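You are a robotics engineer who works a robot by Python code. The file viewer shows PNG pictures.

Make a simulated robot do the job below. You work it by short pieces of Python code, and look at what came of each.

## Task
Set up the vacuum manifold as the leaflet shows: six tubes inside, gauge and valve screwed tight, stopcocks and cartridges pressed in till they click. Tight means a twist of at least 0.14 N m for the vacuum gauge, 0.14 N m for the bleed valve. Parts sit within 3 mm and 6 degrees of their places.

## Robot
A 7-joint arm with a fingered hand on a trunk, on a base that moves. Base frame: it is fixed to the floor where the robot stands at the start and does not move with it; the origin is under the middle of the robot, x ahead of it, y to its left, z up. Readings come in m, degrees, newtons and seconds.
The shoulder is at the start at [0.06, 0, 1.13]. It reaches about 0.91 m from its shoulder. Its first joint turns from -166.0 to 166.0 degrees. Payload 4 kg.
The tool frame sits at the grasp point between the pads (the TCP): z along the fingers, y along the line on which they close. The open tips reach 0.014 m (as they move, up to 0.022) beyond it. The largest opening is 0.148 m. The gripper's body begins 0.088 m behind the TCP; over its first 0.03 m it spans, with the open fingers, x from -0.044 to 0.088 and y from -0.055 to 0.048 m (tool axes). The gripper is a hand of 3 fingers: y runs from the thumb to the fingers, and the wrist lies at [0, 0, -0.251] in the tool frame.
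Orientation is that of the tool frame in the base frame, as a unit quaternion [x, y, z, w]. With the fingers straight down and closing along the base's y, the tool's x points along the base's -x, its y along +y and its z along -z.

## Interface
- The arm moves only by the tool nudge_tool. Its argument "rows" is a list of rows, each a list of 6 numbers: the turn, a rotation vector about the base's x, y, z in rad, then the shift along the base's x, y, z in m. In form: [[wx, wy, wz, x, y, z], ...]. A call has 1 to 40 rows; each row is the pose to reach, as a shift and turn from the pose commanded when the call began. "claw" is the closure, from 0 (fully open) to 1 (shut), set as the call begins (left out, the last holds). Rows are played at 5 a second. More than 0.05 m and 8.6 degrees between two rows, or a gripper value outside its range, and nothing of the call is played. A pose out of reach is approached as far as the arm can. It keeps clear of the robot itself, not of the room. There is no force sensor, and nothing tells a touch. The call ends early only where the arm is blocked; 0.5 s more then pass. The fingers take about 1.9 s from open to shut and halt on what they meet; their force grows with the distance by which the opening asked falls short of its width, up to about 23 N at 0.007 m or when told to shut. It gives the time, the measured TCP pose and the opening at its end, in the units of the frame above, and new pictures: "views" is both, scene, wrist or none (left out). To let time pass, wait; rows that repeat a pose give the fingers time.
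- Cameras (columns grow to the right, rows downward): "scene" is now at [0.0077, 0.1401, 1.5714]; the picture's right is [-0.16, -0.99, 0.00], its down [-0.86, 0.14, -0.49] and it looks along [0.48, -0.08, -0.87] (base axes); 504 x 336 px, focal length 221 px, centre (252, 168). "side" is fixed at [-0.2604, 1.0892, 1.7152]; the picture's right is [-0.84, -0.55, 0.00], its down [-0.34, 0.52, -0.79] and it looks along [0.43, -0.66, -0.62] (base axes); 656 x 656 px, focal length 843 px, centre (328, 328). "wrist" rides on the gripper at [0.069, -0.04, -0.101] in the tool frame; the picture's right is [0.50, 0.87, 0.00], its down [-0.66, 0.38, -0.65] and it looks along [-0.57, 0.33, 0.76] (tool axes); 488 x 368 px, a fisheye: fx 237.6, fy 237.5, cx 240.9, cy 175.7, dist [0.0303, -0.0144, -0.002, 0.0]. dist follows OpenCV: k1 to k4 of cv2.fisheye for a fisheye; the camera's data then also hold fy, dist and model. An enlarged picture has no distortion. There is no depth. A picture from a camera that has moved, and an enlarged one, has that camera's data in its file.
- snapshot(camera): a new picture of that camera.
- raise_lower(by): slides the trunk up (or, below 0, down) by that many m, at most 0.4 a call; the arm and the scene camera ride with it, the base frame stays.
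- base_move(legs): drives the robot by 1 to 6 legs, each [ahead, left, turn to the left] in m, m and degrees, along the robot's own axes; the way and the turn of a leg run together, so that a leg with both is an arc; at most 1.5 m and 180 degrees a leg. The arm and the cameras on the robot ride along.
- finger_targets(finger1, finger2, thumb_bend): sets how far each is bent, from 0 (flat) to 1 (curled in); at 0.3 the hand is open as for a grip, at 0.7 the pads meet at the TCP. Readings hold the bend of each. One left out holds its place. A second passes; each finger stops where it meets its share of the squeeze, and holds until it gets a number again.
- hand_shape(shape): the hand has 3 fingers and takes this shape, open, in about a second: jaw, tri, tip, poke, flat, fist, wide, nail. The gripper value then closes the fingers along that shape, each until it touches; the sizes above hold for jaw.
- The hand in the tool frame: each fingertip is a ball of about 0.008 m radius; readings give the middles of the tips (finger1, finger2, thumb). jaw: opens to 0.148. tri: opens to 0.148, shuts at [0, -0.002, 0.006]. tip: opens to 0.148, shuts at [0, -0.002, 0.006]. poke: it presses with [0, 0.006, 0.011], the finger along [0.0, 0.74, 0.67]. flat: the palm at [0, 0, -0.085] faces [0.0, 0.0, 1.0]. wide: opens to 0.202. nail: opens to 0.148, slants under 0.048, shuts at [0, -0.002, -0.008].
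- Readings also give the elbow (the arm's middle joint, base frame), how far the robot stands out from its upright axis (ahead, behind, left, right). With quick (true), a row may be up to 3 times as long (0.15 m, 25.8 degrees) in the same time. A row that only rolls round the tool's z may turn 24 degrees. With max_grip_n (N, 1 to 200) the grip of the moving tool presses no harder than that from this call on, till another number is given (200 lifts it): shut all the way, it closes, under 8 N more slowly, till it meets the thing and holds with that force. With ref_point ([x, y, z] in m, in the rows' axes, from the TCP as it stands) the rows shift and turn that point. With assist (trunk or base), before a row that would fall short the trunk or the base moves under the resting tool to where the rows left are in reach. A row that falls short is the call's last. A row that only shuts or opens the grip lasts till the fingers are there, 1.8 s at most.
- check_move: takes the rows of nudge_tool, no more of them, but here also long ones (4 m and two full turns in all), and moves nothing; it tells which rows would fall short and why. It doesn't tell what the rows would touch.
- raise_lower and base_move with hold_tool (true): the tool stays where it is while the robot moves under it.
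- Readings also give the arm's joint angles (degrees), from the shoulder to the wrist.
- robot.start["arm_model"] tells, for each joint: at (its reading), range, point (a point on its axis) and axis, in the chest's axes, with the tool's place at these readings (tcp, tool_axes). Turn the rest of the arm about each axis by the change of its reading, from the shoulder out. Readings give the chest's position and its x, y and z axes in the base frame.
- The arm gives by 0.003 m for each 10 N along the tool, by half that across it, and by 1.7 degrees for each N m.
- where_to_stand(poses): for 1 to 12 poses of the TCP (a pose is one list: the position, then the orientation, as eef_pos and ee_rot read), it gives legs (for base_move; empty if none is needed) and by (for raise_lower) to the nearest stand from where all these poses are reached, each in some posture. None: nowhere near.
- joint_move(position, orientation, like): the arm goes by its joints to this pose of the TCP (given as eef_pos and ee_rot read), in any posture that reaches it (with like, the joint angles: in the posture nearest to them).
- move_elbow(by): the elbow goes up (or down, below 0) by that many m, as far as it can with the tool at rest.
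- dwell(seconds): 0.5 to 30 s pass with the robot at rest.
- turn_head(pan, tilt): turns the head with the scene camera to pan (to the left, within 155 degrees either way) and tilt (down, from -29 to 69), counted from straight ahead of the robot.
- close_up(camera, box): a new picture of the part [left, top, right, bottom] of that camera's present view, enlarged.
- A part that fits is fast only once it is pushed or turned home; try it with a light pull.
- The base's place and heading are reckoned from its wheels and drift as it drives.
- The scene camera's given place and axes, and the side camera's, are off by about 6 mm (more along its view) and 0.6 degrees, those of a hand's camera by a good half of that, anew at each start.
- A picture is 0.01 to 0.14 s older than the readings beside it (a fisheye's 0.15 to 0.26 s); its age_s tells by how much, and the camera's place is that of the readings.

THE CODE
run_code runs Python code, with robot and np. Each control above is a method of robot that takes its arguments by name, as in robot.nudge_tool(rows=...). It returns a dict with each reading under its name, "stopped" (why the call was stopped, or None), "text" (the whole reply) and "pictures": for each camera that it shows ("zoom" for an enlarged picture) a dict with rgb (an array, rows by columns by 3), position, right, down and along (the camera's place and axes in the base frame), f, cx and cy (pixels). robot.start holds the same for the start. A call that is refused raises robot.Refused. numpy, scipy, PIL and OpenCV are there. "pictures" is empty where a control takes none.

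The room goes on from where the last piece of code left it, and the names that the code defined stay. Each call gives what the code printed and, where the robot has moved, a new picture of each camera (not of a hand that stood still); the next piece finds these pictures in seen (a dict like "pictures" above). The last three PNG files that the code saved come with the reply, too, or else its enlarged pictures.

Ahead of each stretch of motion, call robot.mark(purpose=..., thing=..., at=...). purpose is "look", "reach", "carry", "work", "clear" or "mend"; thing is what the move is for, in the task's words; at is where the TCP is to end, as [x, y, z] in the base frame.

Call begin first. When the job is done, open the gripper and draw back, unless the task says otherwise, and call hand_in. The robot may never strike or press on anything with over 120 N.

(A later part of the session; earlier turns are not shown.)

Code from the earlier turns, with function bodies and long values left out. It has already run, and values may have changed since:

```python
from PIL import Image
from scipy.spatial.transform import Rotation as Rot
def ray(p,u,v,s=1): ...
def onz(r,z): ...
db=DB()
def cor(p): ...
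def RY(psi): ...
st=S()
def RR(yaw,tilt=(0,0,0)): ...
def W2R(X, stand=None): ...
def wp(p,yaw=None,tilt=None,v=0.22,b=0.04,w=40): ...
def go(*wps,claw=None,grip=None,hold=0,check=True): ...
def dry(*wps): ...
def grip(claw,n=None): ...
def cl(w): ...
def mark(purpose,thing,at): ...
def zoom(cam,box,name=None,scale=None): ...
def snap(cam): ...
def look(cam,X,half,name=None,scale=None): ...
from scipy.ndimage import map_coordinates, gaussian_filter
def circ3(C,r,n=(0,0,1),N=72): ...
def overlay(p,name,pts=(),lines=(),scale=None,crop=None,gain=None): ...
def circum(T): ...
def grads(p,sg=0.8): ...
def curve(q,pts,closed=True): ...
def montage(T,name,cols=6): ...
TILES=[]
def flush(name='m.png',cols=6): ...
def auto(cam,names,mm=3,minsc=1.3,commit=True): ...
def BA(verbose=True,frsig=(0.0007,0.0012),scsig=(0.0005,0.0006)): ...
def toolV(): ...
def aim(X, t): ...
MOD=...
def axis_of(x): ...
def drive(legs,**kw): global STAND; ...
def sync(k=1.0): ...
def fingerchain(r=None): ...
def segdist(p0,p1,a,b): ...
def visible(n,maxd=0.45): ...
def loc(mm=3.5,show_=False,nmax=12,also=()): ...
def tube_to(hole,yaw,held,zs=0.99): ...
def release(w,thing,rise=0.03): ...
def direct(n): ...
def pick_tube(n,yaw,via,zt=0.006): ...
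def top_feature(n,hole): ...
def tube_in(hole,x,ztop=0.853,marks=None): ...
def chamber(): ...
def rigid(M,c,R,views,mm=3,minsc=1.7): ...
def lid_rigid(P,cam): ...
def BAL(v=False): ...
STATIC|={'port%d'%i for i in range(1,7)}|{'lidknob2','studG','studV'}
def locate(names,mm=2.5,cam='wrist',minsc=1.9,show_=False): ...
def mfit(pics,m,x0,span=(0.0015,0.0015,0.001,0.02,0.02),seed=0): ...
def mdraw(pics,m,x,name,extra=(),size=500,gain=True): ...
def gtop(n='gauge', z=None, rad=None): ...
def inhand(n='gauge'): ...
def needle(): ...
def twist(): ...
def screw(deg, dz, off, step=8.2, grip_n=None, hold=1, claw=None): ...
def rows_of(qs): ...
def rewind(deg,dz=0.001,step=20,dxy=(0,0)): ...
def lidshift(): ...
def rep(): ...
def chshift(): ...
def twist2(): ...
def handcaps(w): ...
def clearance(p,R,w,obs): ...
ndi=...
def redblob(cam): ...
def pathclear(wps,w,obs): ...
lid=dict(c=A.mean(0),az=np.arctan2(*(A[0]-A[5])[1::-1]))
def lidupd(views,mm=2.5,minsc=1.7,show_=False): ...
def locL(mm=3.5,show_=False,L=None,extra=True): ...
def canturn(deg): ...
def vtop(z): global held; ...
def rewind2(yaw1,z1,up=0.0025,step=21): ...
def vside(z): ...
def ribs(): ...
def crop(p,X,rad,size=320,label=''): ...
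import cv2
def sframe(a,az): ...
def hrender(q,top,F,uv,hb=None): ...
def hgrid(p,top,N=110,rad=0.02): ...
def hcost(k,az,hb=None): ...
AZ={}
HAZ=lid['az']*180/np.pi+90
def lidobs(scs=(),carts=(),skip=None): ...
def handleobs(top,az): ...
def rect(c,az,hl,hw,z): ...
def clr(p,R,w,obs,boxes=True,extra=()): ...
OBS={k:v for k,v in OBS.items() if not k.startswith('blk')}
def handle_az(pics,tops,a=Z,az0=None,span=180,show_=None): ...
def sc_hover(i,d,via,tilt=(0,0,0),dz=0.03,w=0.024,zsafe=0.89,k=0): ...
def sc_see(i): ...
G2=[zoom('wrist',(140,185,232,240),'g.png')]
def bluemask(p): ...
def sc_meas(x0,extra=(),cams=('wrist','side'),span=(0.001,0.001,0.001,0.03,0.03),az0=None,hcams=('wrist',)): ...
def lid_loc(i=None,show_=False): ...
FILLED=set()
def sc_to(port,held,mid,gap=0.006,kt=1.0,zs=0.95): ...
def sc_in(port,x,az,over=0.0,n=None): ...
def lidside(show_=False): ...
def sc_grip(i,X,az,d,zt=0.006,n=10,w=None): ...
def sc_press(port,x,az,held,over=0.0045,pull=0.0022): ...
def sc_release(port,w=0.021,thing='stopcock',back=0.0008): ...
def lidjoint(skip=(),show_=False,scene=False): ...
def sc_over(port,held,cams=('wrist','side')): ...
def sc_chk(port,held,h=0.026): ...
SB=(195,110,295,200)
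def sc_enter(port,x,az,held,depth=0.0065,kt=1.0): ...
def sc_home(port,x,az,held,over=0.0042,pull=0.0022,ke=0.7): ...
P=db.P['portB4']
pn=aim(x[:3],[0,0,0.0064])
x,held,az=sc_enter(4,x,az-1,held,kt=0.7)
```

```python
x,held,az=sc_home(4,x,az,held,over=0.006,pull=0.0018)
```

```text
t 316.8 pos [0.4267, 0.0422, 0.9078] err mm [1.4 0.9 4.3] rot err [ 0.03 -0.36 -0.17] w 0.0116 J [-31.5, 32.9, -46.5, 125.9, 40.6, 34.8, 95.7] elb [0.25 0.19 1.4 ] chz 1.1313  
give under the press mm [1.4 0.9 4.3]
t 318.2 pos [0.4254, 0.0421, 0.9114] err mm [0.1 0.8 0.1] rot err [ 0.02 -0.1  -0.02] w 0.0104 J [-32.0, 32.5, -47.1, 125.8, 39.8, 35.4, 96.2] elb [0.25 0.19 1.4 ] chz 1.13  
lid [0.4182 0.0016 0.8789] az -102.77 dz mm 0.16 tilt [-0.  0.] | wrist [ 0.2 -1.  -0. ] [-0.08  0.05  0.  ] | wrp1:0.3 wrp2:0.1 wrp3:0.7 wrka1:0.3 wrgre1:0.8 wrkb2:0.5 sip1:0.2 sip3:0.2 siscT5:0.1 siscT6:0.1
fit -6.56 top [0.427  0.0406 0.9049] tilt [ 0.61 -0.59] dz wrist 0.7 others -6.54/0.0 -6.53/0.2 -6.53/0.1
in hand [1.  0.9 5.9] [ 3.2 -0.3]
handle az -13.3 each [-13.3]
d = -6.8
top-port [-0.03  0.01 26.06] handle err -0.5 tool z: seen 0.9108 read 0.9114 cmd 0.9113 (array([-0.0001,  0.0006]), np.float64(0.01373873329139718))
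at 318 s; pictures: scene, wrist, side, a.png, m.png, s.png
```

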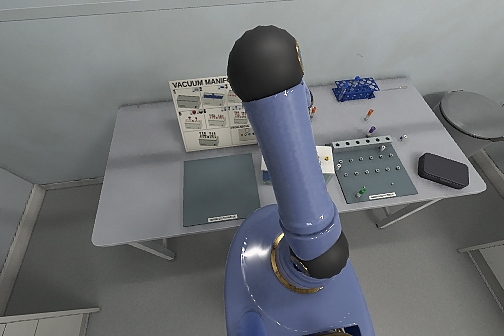

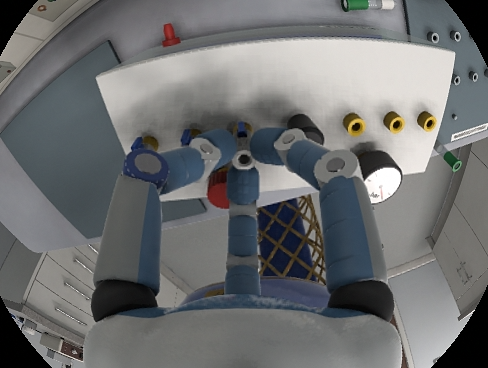

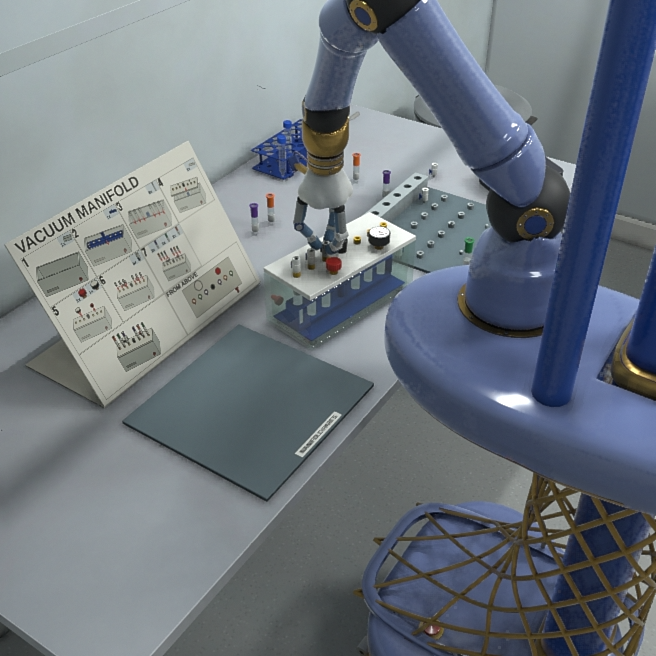

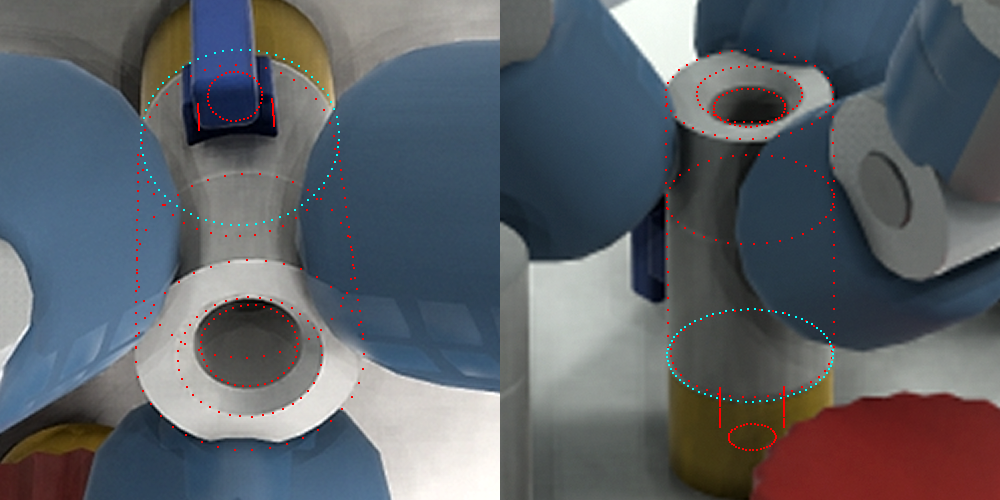

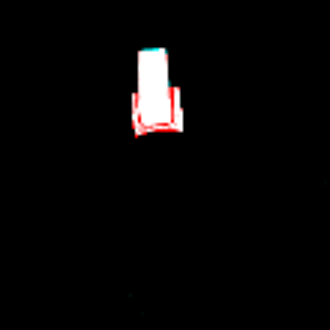

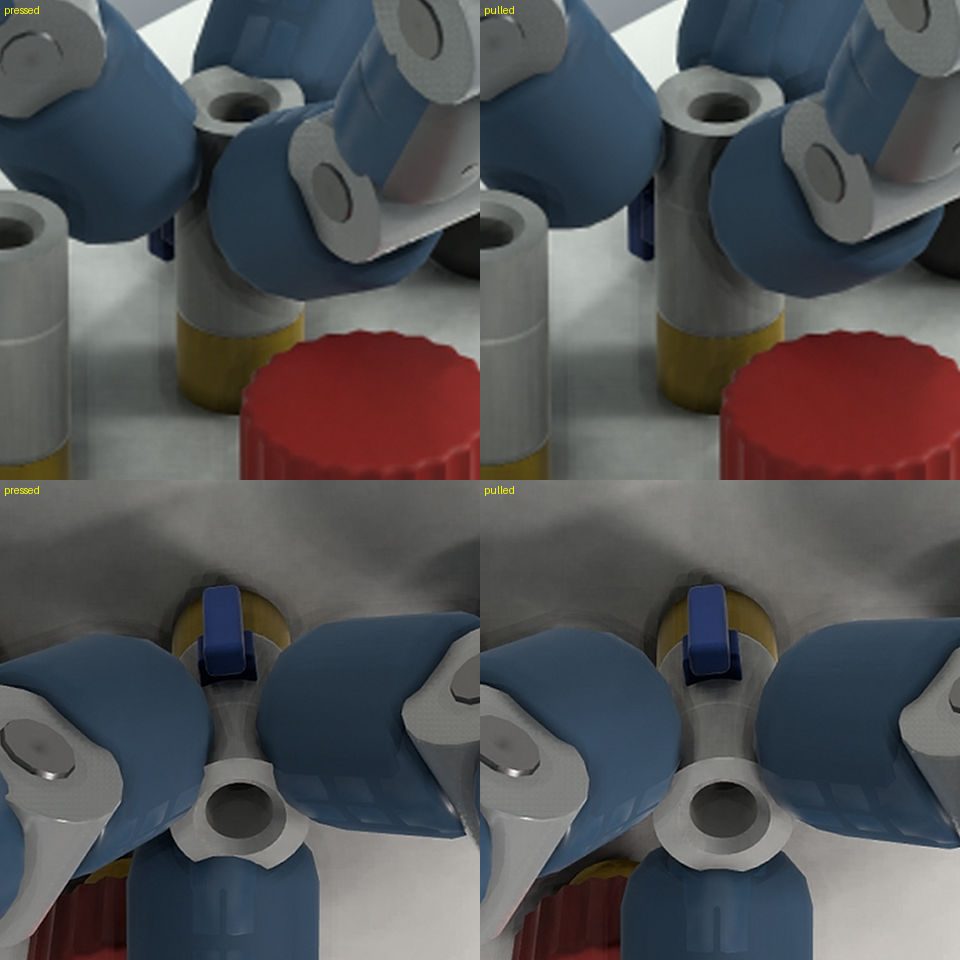

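```python
go(wp(st.p+[0,0,0.0016],v=0.01),hold=2,claw=1.0,grip=1.5)
x,held,az=sc_chk(4,held); P=db.P['portB4']
montage([crop(look('side',P+[0,0,0.008],20),P+[0,0,0.008],0.026,480,'pulled'),crop(zoom('wrist',SB),P+[0,0,0.008],0.026,480,'pulled')],'s.png',2)
# plan for the stopcock beside the holder block
n='sc3'; O={k:v for k,v in OBS.items() if k!=n}
for t in (0,6,10,14):
    tl=np.radians(t)*np.array([0,-1,0.]); print(t,[ (d,round(c[0]*1000,1)) for d in (-36,-33,-30,-27,-24) for c in [clr(db.P[n]+[0,0,-0.004]+Rot.from_rotvec(tl).apply([0,0,0.011]),RR(AZ[3]-210+d,tl),0.021,O)]],
      'own handle',round(clr(db.P[n]+[0,0,-0.004]+Rot.from_rotvec(tl).apply([0,0,0.011]),RR(AZ[3]-210-29,tl),0.009,handleobs(db.P[n],AZ[3]),False)[0]*1000,1))
```

```text
t 318.9 pos [0.4272, 0.0414, 0.9133] err mm [1.9 0.1 0.4] rot err [ 0.02 -0.1  -0.02] w 0.0109 J [-32.2, 32.4, -47.3, 125.8, 39.6, 35.6, 96.4] elb [0.24 0.18 1.4 ] chz 1.13  
lid [0.4181 0.0018 0.8789] az -102.75 dz mm 0.24 tilt [0.01 0.  ] | wrist [ 0.4 -0.2  0.8] [ 0.01 -0.05  0.08] | wrp1:0.4 wrp2:0.5 wrp3:0.4 wrka1:0.4 wrgre1:0.4 wrkb2:0.2 sip1:0.2 sip3:0.2 siscT5:0.3 siscT6:0.1
fit -6.56 top [0.4269 0.0409 0.9051] tilt [ 0.01 -0.41] dz wrist 0.4 others -6.56/0.3 -6.56/0.3 -6.55/0.0
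in hand [0.6 1.1 7.7] [2.7 0. ]
handle az -13.5 each [-13.5]
d = -6.5
top-port [-0.06  0.19 26.2 ] handle err -0.8 tool z: seen 0.9128 read 0.9133 cmd 0.9129 (array([-0.0001,  0.0006]), np.float64(0.01373873329139718))
0 [(-36, np.float64(-4.0)), (-33, np.float64(-3.0)), (-30, np.float64(-1.9)), (-27, np.float64(-2.6)), (-24, np.float64(-3.7))] own handle -0.6
6 [(-36, np.float64(-2.5)), (-33, np.float64(-1.6)), (-30, np.float64(-0.6)), (-27, np.float64(-1.2)), (-24, np.float64(-2.2))] own handle -0.0
10 [(-36, np.float64(-1.6)), (-33, np.float64(-0.7)), (-30, np.float64(0.3)), (-27, np.float64(-0.4)), (-24, np.float64(-1.3))] own handle 0.4
14 [(-36, np.float64(-0.8)), (-33, np.float64(0.1)), (-30, np.float64(1.0)), (-27, np.float64(0.4)), (-24, np.float64(-0.5))] own handle 0.8
at 319 s; pictures: scene, wrist, side, a.png, m.png, s.png
```

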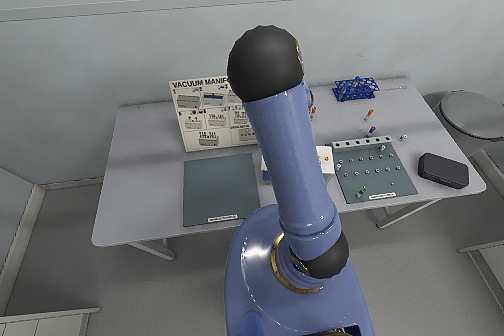

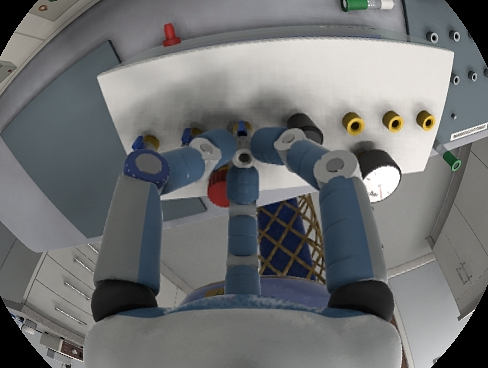

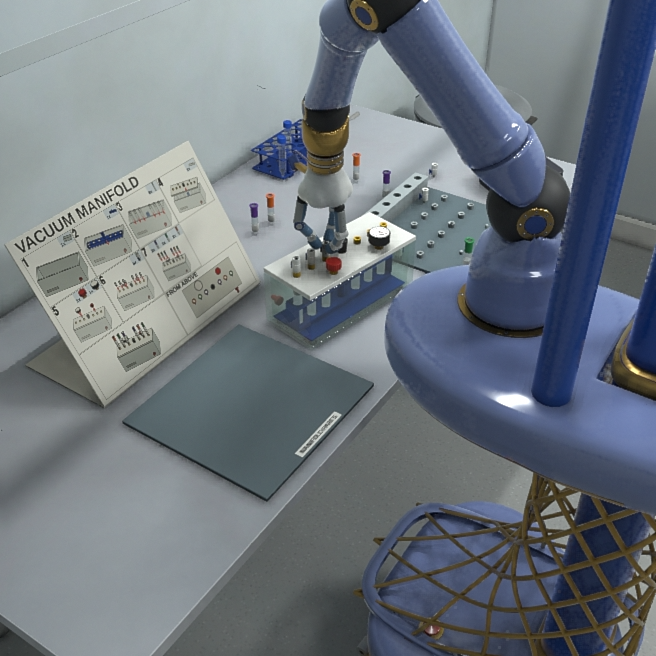

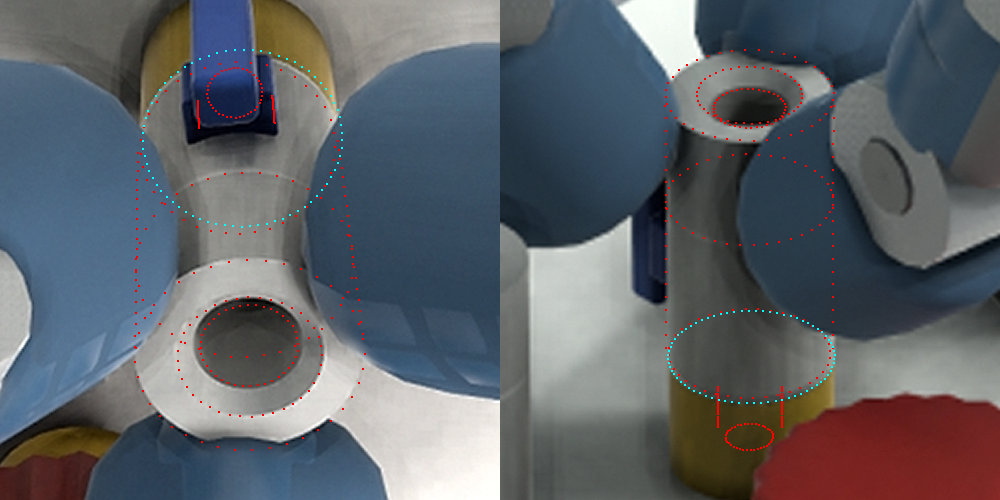

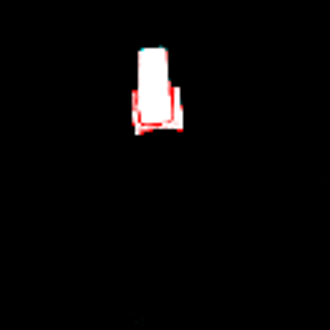

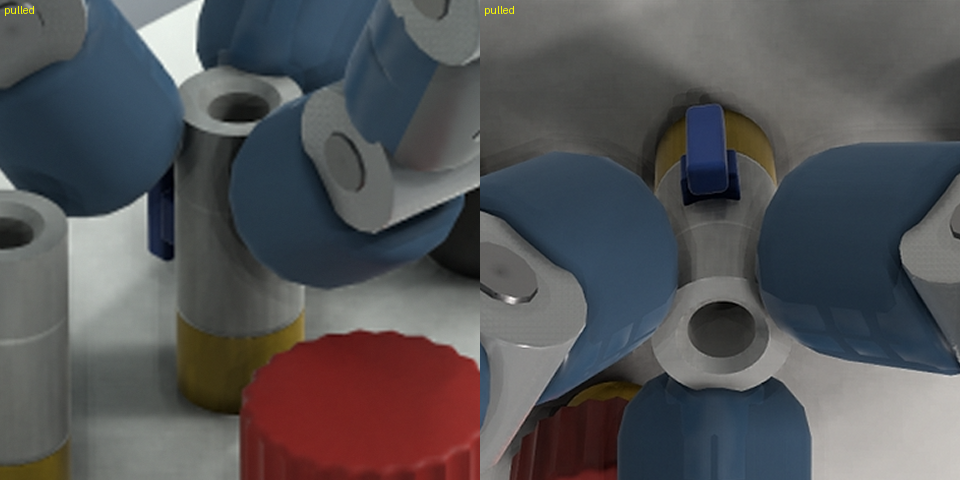

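```python
s=snap('scene'); q=cor(s)
for nm,(u,v,z) in dict(edgeL=(110,244,0.746),edgeR=(470,191,0.746),foot1=(378,227,0.02),foot2=(425,202,0.02)).items(): print(nm,onz(ray(q,u,v),z).round(3))
ring=lambda c,r,z:circ3(np.r_[c,z],r,N=120)
overlay(s,'c.png',lines=[(ring([0.04,-0.11],0.33,0.05),(255,0,0)),(ring([0.04,-0.11],0.15,0.746),(0,255,0)),(ring([0.07,-0.11],0.2,0.86),(255,255,0))])
s2=snap('side'); overlay(s2,'s.png',lines=[(ring([-0.003,0.1],0.32,0.25),(255,0,0)),(ring([-0.003,0.1],0.12,0.746),(0,255,0)),(ring([0.027,0.1],0.2,0.90),(255,255,0))])
print(st.r['stands out'])
poses=[list(W2R(db.P[n])+[0,0,0.006])+list(Rot.from_matrix(RY(y)).as_quat()) for n,y in [('sc2',-180),('sc3',-211),('sc5',-258),('ora2',-200),('pur1',-200),('ora1',-200),('portB1',-230),('portB6',-230)]]
print(robot.where_to_stand(poses=[[float(v) for v in p] for p in poses])['text'])
```

```text
edgeL [0.232 0.727 0.746]
edgeR [ 0.225 -0.696  0.746]
foot1 [ 0.266 -0.697  0.02 ]
foot2 [ 0.389 -1.123  0.02 ]
[0.529, 0.318, 0.326, 0.306]
legs: [[0.15, -0.45, 0.0]]
by: 0.0
at 319 s; pictures: scene, wrist, side, c.png, s.png
```

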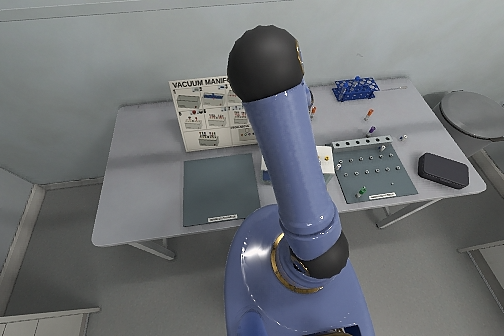

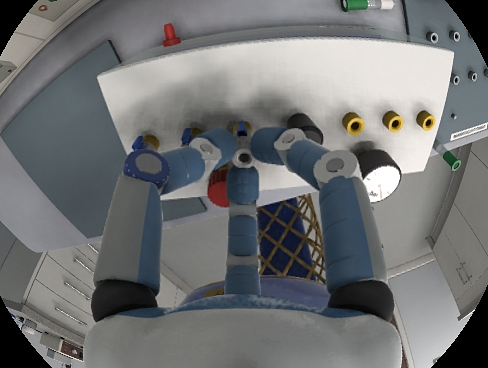

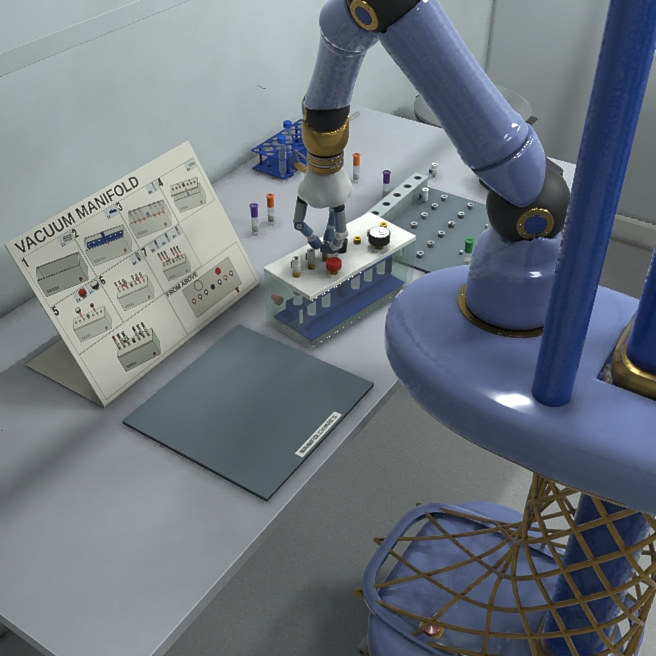

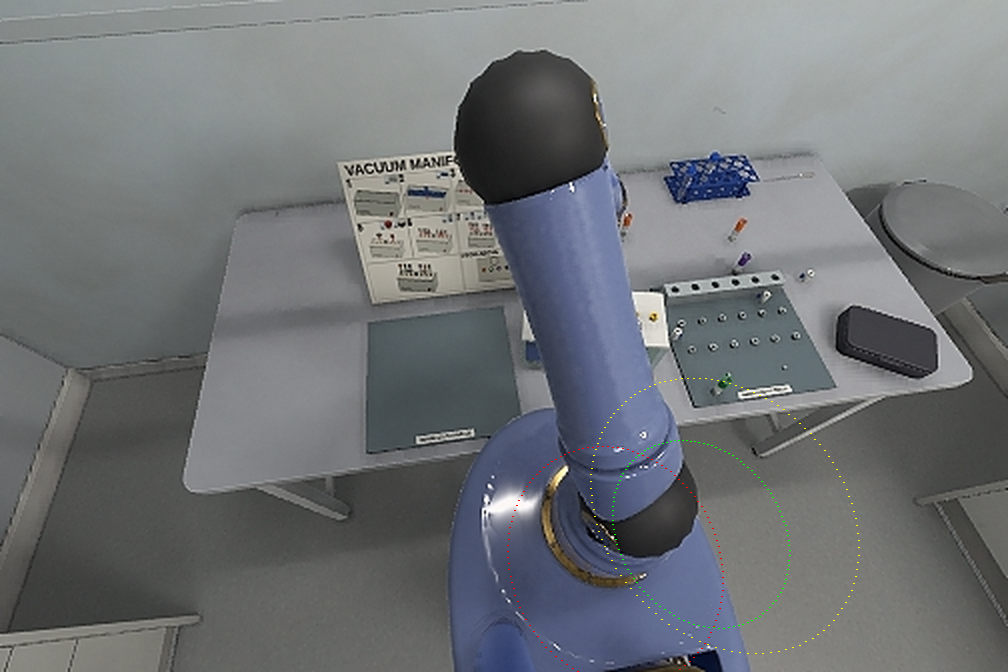

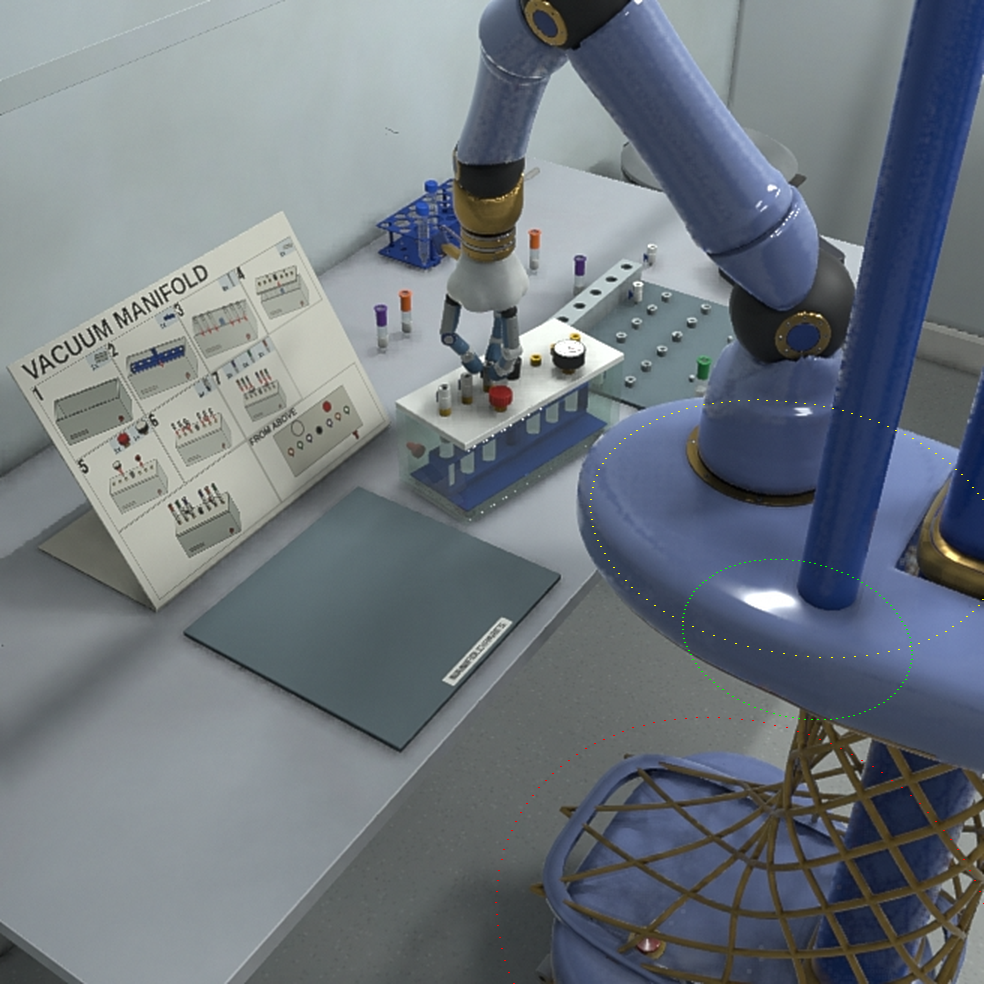

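```python
up=sc_release(4,w=0.021,back=0.0)
go(wp(st.p+[0,0,0.042],None,[0,0,0],v=0.12))
mark('reach','stopcock',W2R(db.P['sc3'])+[0,0,0.007])
drive([[0.043,-0.22,0.0]]); sync()
print(st.p,st.yaw,st.r['eef_pos'])
S_=['blk1','blk2','blk3','blk4','blk5','blk6','ka2','ka4','ka6','kb1','kb2','kb4','kb6','sc2','sc3','sc5','pur1','pur2','ora1','ora2']
r=auto('scene',[n for n in S_ if n in STATIC],mm=7,commit=False); flush(); print({n:((v[3][:2]*1000).round(1).tolist(),round(float(v[2]),1)) for n,v in r.items()})
```

```text
t 320.1 pos [0.4271, 0.0415, 0.9138] err mm [1.8 0.2 0.9] rot err [ 0.02 -0.1  -0.02] w 0.0211 J [-32.3, 32.3, -47.4, 125.7, 39.5, 35.7, 96.5] elb [0.24 0.18 1.4 ] chz 1.13  
t 321.2 pos [0.4257, 0.0413, 0.9545] err mm [ 0.4 -0.  -0.4] rot err [ 0.15  0.06 -0.03] w 0.0214 J [-35.6, 28.2, -53.1, 122.8, 32.8, 44.4, 101.2] elb [0.22 0.18 1.42] chz 1.13  
t 323.2 pos [0.4681, -0.1864, 0.9547] err mm [-1.1 -1.3 -0.2] rot err [0.2  0.16 0.42] w 0.0214 J [-35.6, 28.3, -53.0, 122.8, 32.9, 44.4, 101.1] elb [ 0.27 -0.04  1.42] chz 1.1292  
[-0.0031, 0.0997, -0.0] [0.0416, -0.1215, -0.7]
[ 0.4681 -0.1864  0.9547] -230.3107455653706 [0.4681, -0.1864, 0.9547]
{'blk1': ([-2.7, 1.7], 1.2), 'blk2': ([4.8, -6.0], 1.2), 'blk3': ([-2.4, 6.6], 1.2), 'blk4': ([-0.5, -2.6], 1.8), 'blk5': ([-0.8, -1.9], 5.0), 'blk6': ([-1.0, -1.9], 5.1), 'ka2': ([3.1, -6.2], 1.4), 'ka4': ([-4.4, -5.2], 2.3), 'ka6': ([-0.8, -1.7], 2.5), 'kb1': ([-5.8, -3.7], 1.1), 'kb2': ([-5.6, -5.2], 1.3), 'kb4': ([-0.6, -1.9], 1.9), 'kb6': ([-1.0, -1.7], 2.5), 'sc2': ([-1.3, -1.9], 2.6), 'sc3': ([-0.7, -1.9], 2.5), 'sc5': ([-8.0, -4.8], 1.2), 'pur1': ([-5.1, 6.2], 1.3), 'pur2': ([-1.2, -1.7], 2.5), 'ora1': ([-1.1, -4.4], 1.2), 'ora2': ([-1.1, -2.5], 2.4)}
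at 323 s; pictures: scene, wrist, side, m.png
```

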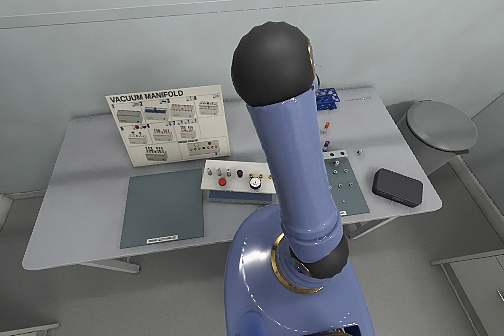

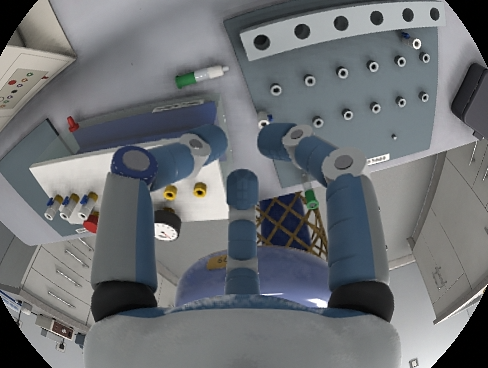

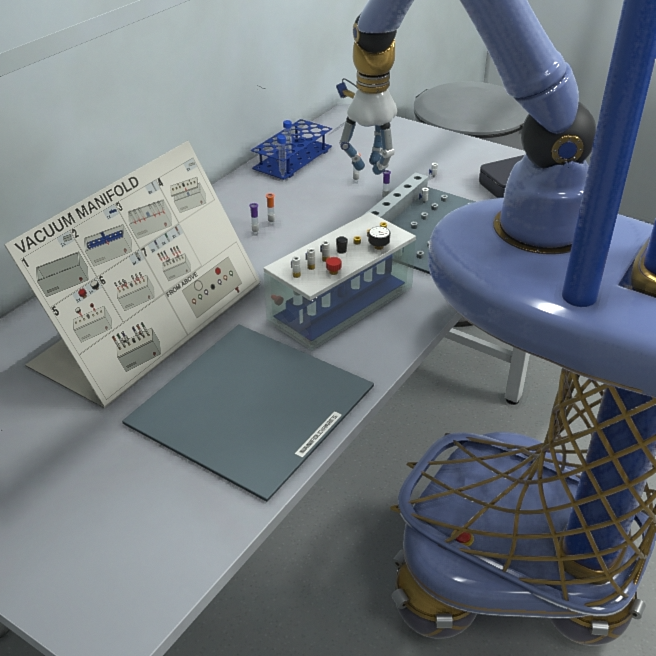

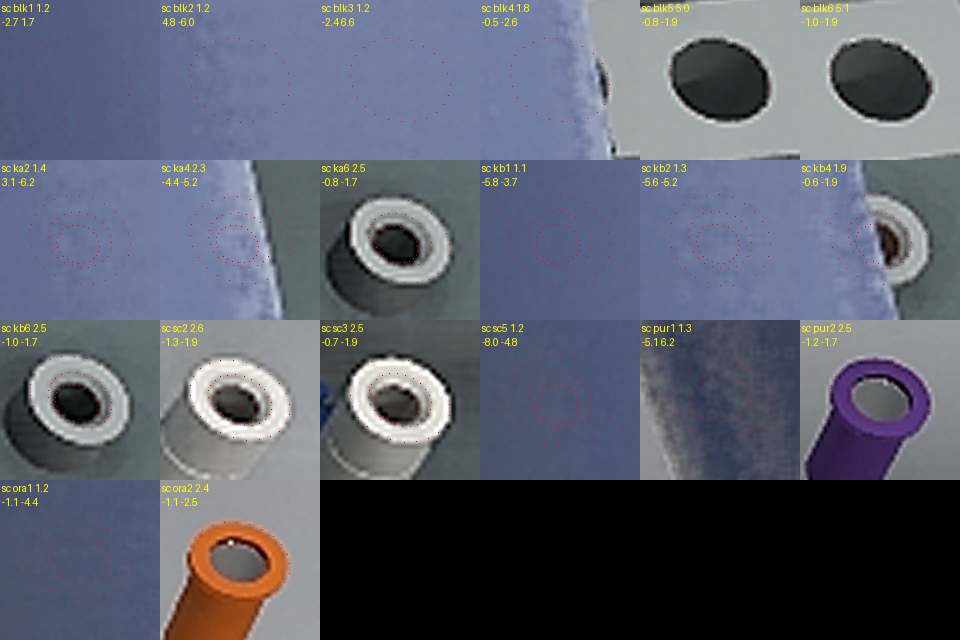

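```python
auto('scene',['blk5','blk6','ka6','kb6','sc2','sc3','pur2','ora2'],mm=4); TILES.clear(); BA(False)
r=auto('wrist',['blk1','blk2','blk3','blk4','blk5','ka1','ka2','ka4','kb1','kb2','kb3','kb4','sc3','gre1'],mm=4,commit=False); TILES.clear(); print({n:((v[3][:2]*1000).round(1).tolist(),round(float(v[2]),1)) for n,v in r.items()})
loc(); BA(False)
G2.append(zoom('wrist',(165,50,240,100),'g.png'))
lidjoint(scene=True)
X=W2R(db.P['sc3']); tl=np.radians(7)*np.array([0,-1,0.]); yaw=AZ[3]-210-30
dry(wp([X[0],X[1],0.89],yaw,tl,b=0.05),wp(X+[0,0,0.03],v=0.12))
```

```text
BA rms 0.42 n 783 big: []
stand 1 [-0.6  0.4] 0.12; stand 2 [-0.3  0.7] 0.22; stand 3 [ 0.8 -2.6] 0.43; stand 4 [ 0.4 -1.8] 0.58; {'blk1': ([0.4, -1.8], 5.9), 'blk2': ([0.3, -1.9], 6.7), 'blk3': ([0.2, -2.0], 6.7), 'blk4': ([0.2, -2.0], 7.0), 'blk5': ([0.0, -2.1], 7.1), 'ka1': ([0.3, -1.7], 2.3), 'ka2': ([0.3, -1.8], 2.3), 'ka4': ([-0.1, -2.0], 2.6), 'kb1': ([-5.9, -2.1], 1.4), 'kb2': ([-0.1, -1.6], 2.6), 'kb3': ([-0.2, -1.8], 2.7), 'kb4': ([-0.2, -1.8], 2.8), 'sc3': ([-0.1, -2.1], 3.1), 'gre1': ([-0.5, -1.4], 2.7)}
locate [-1.51  0.69  1.19] [ 0.05  0.05 -0.08] blk1:0.3 blk2:0.3 ka1:0.2 blk3:0.3 ka2:0.6 kb2:0.3 blk4:0.4 gre1:0.6 ka4:0.7 kb4:0.5 kb5:0.6 kb6:0.6 rejected []
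BA rms 0.42 n 795 big: []
stand 1 [-0.6  0.4] 0.12; stand 2 [-0.3  0.7] 0.22; stand 3 [ 0.8 -2.6] 0.42; stand 4 [-0.4 -1.2] 0.65; frame off [-0.5 -0.   0.5] [ 0.05  0.   -0.04]
lid [0.4182 0.0016 0.8788] az -102.73 dz mm 0.12 tilt [ 0.03 -0.  ] | wrist [-0.7 -0.1  0.7] [ 0.05  0.03 -0.  ] | wrp1:0.4 wrp2:0.5 wrscT4:0.4 wrscT5:0.1 wrscT6:0.1 wrblk1:0.2 wrblk2:0.0 wrka1:0.4 wrka2:0.5 wrblk3:0.1 wrkb2:0.3 wrblk4:0.3 wrgre1:0.4 wrkb3:0.6 sip1:0.4 sip3:0.2 siK:0.7 siscT4:0.5 siscT5:0.2 siscT6:0.5 scp2:0.3 scp3:0.2 scK:0.9 scscT4:0.4 scscT5:0.3 scscT6:0.8
10 every row is in reach
fingertips at the last pose, as now bent (base frame): [[0.465, -0.428, 0.814], [0.438, -0.412, 0.81], [0.466, -0.396, 0.814]]
at 323 s; pictures: scene, wrist, side, g.png
```

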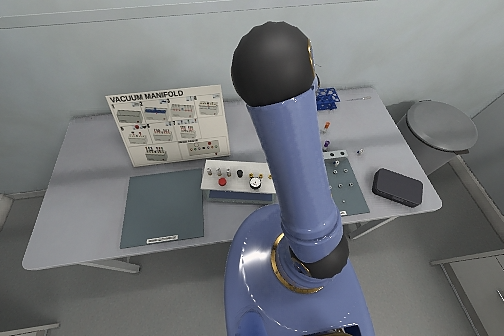

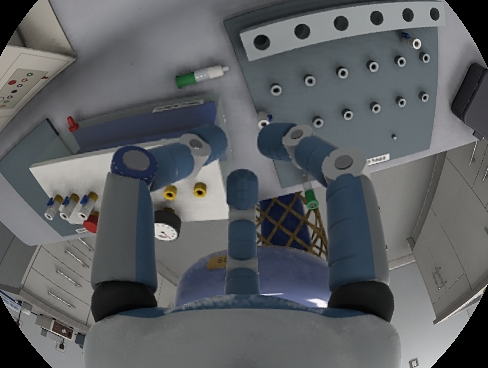

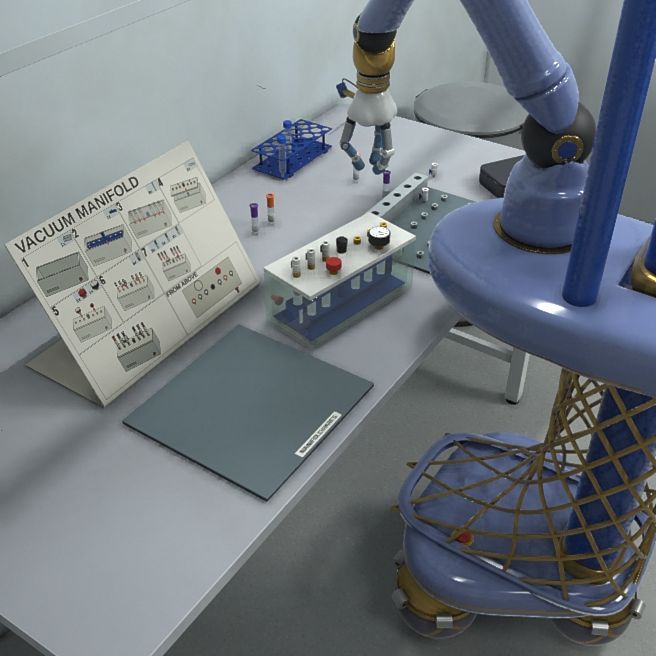

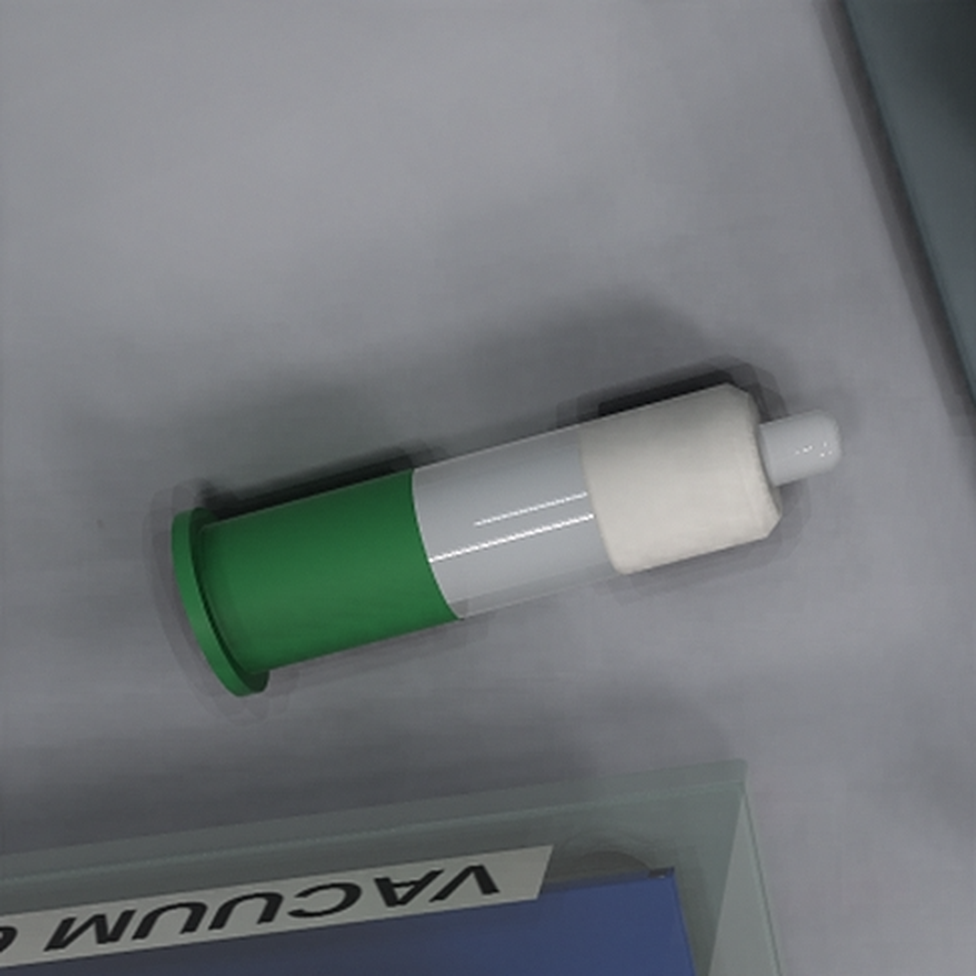

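```python
X,az=sc_hover(3,-30,[],tilt=tl,w=0.0214,zsafe=0.89)
o,Rt=toolV(); pn=aim(X-[0,0,0.0038],[0,0,0.011]); print((pn-st.p)*1000)
O={k:v for k,v in OBS.items() if k!='sc3'}; print(clr(o+(pn-st.p),Rt,0.021,O))
```

```text
t 326.2 pos [0.4532, -0.4122, 0.8174] err mm [-2.5  1.  -1.3] rot err [0.23 0.15 0.01] w 0.0214 J [20.9, 48.2, -25.7, 109.8, 52.4, 30.0, 35.6] elb [ 0.35 -0.24  1.33] chz 1.1287  
locate [ 0.32 -0.59 -0.16] [-0.   -0.07  0.08] sc3:0.0 blk5:0.4 blk6:0.3 blk4:0.3 blk3:0.2 kb6:0.0 kb4:0.2 sc2:0.2 blk2:0.1 blk1:0.2 ka1:0.1 sc5:0.3 rejected []
BA rms 0.42 n 795 big: []
stand 1 [-0.6  0.4] 0.12; stand 2 [-0.3  0.7] 0.22; stand 3 [ 0.8 -2.6] 0.43; stand 4 [ 0.7 -1.1] 0.55; frame off [-0.3 -0.2  0.1] [ 0.   -0.02  0.01]
sc3 direct-map [-0. -0.  0.] score 2.3
in tool [-1.5  1.6 29.4]
handle az 30.8 each [30.8]
[  0.0949  -0.5211 -22.3759]
(np.float64(-0.00019952323001055927), 'block')
at 326 s; pictures: scene, wrist, side, m.png, a.png
```

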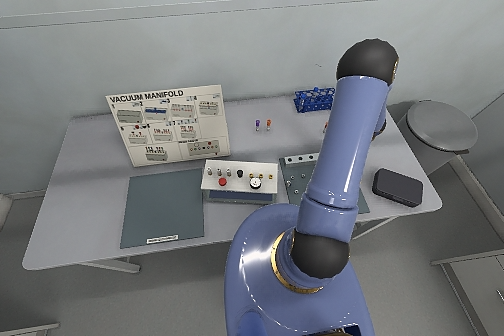

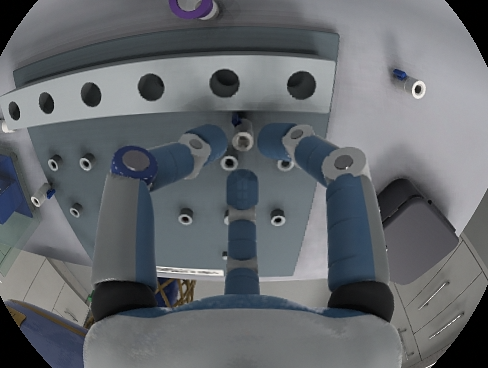

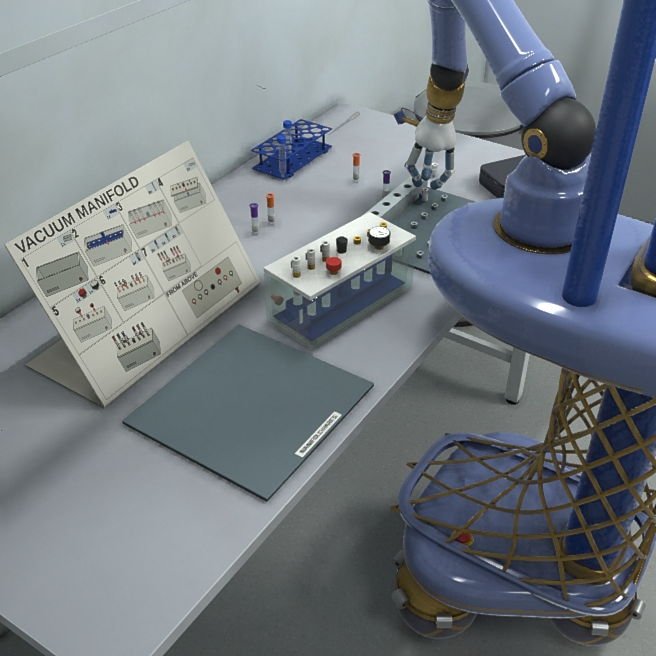

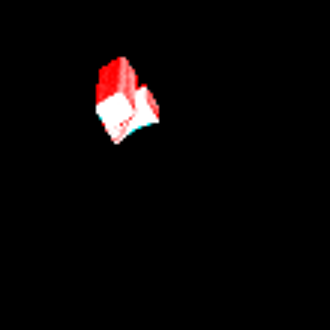

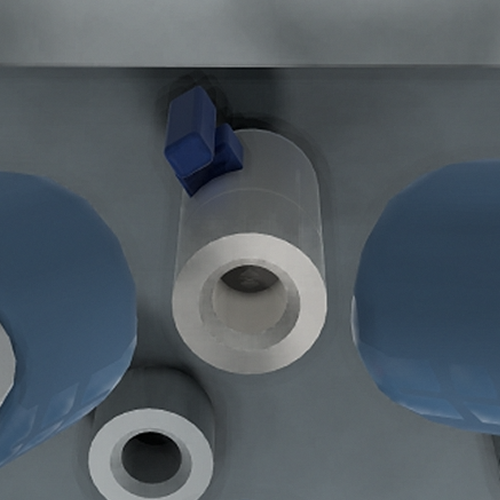

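```python
go(wp(pn+[0,0,0.012],v=0.05,b=0.004),wp(pn,v=0.03)); grip(1.0,10); STATIC.discard('sc3'); OBS.pop('sc3',None); print(circum(st.r['fingertips']))
SB=(195,105,290,195)
loc(); x,held,az=sc_meas(np.r_[X,0,0],az0=az,span=(0.0015,0.0015,0.0007,0.05,0.05))
```

```text
t 327.5 pos [0.4556, -0.4128, 0.7954] err mm [-0.2  0.9 -1. ] rot err [0.23 0.15 0.01] w 0.0214 J [22.7, 51.0, -23.3, 108.7, 54.5, 27.8, 33.7] elb [ 0.36 -0.25  1.32] chz 1.1287  
t 328.6 pos [0.4556, -0.4129, 0.7954] err mm [-0.2  0.8 -1. ] rot err [0.23 0.15 0.01] w 0.0115 J [22.7, 51.0, -23.2, 108.8, 54.5, 27.8, 33.7] elb [ 0.36 -0.25  1.32] chz 1.1287  
(array([-0.0004,  0.0001]), np.float64(0.012038897816414635))
locate [0.84 0.68 0.26] [ 0.01  0.07 -0.02] blk5:0.3 blk6:0.3 ka6:1.0 blk4:0.1 kb6:0.1 blk3:0.2 kb4:0.5 sc2:0.4 blk2:0.0 kb2:0.2 ka1:0.2 sc5:0.2 rejected []
fit -5.16 top [ 0.4603 -0.4088  0.7899] tilt [-4.56  5.62] dz wrist 0.6 others -4.88/1.5 -4.68/3.2 -4.24/2.3
in hand [-0.4 -0.9  5.7] [-1.  -6.3]
handle az 38.8 each [38.8]
d = -39.9
at 329 s; pictures: scene, wrist, side, a.png, m.png
```

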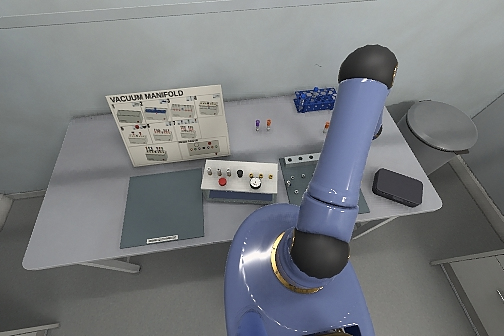

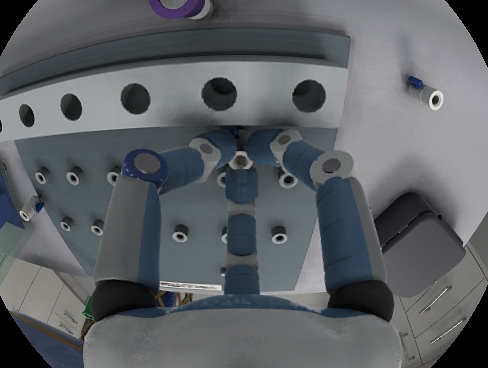

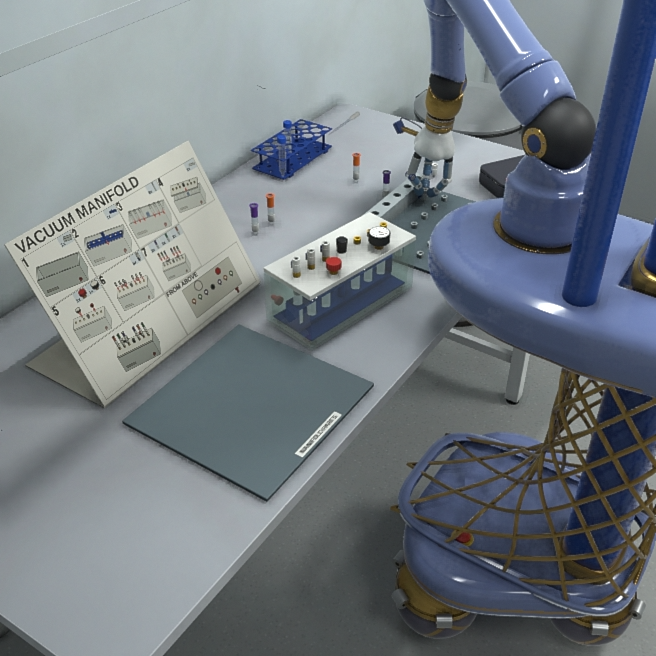

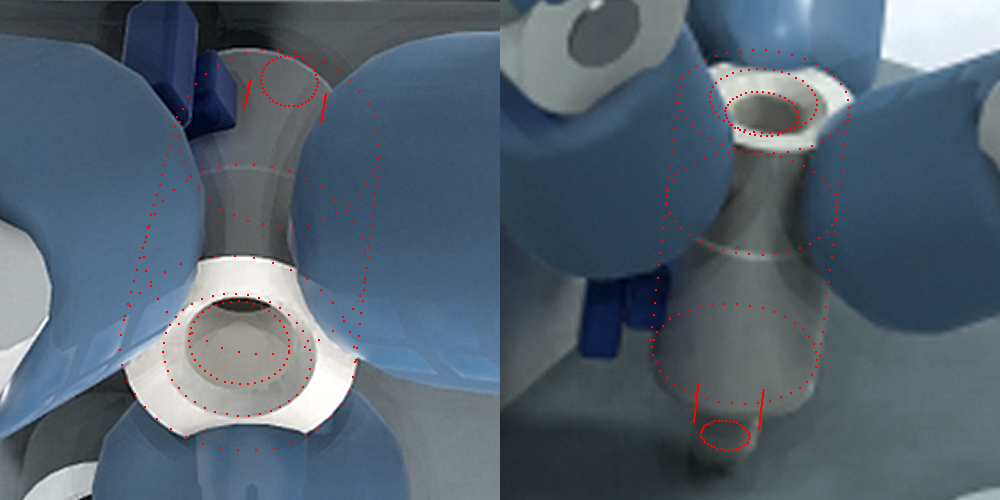

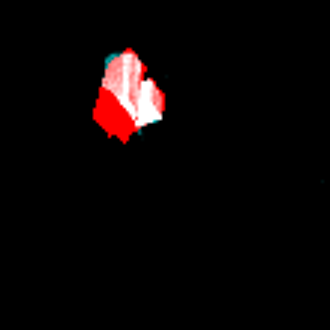

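```python
def padmask(p):
    a=cv2.GaussianBlur(p['rgb'].astype(np.float32),(0,0),1.2); s=a.sum(-1)+20
    return ((a[...,2]-a[...,0])/s>0.085)&(a[...,2]>=a[...,1])
def mgr(p,sg):
    key=('mg',sg)
    if key not in p:
        gx,gy=grads(p,sg)
        if 'pm' not in p: p['pm']=ndi.distance_transform_edt(~padmask(p))
        w=np.clip((p['pm']-1.0*sg)/(1.5*sg+1),0,1)[...,None]; p[key]=(gx*w,gy*w)
    return p[key]
def mcurves(q,m,x,N=40):
    top=np.array(x[:3]); a=axis_of(x); out=[]; d=q['position']-top; d=d-a*(d@a); D=np.linalg.norm(d); d/=D; s=np.cross(a,d)
    for c in m['circ']:
        r,z,w=c[:3]; arc=c[3] if len(c)>3 else 180; th=np.radians(np.linspace(-arc,arc,N,endpoint=arc<180))
        uv,n=curve(q,top-a*z+r*(np.outer(np.cos(th),d)+np.outer(np.sin(th),s)),arc>=180); out.append((uv,n,np.full(N,w/N)))
    for r,z0,z1,w in m['sil']:
        zs=np.linspace(z0,z1,N//2)
        for sg in(-1,1):
            e=d*r*r/D+sg*s*r*np.sqrt(1-(r/D)**2); uv,n=curve(q,top+e-np.outer(zs,a),False); out.append((uv,n,np.full(N//2,w/N)))
    return out
def mscore(p,q,m,x,sg):
    cv=mcurves(q,m,x); uv=np.concatenate([c[0] for c in cv])-0.5; n=np.concatenate([c[1] for c in cv]); w=np.concatenate([c[2] for c in cv]); gx,gy=mgr(p,sg) if m.get('mask') else grads(p,sg); co=[uv[:,1],uv[:,0]]; s=0
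    for c in range(3): s=s+(map_coordinates(gx[...,c],co,order=1)*n[:,0]+map_coordinates(gy[...,c],co,order=1)*n[:,1])**2
    g=np.sqrt(s)*sg; return (w*g/(g+m.get('sat',3.0))).sum()
MOD['sc']=dict(circ=[(0.007,0,1),(0.0044,0,0.8),(0.003,0.0013,0.6),(0.007,0.0102,0.7,80),(0.0068,0.0259,1.3,85),(0.002,0.034,0.25,80)],sil=[(0.007,0.001,0.025,2),(0.0027,0.029,0.0325,0.4)],L=0.034,sat=3.0,mask=True)
x,held,az=sc_meas(np.r_[X,-0.05,0],az0=30,span=(0.001,0.001,0.0007,0.04,0.04))
montage([Image.fromarray((p['rgb']*(p['pm']>1)[...,None]).astype(np.uint8)).resize((500,500)) for p in st.pics],'s.png',2)
```

```text
fit -4.47 top [ 0.4596 -0.4091  0.7896] tilt [-4.29  0.89] dz wrist -0.6 others -4.41/0.2 -4.33/0.3 -4.27/0.4
in hand [-0.9 -0.4  5.9] [ 1.6 -2.4]
handle az 30.0 each [30.]
d = -31.1
at 329 s; pictures: a.png, m.png, s.png
```

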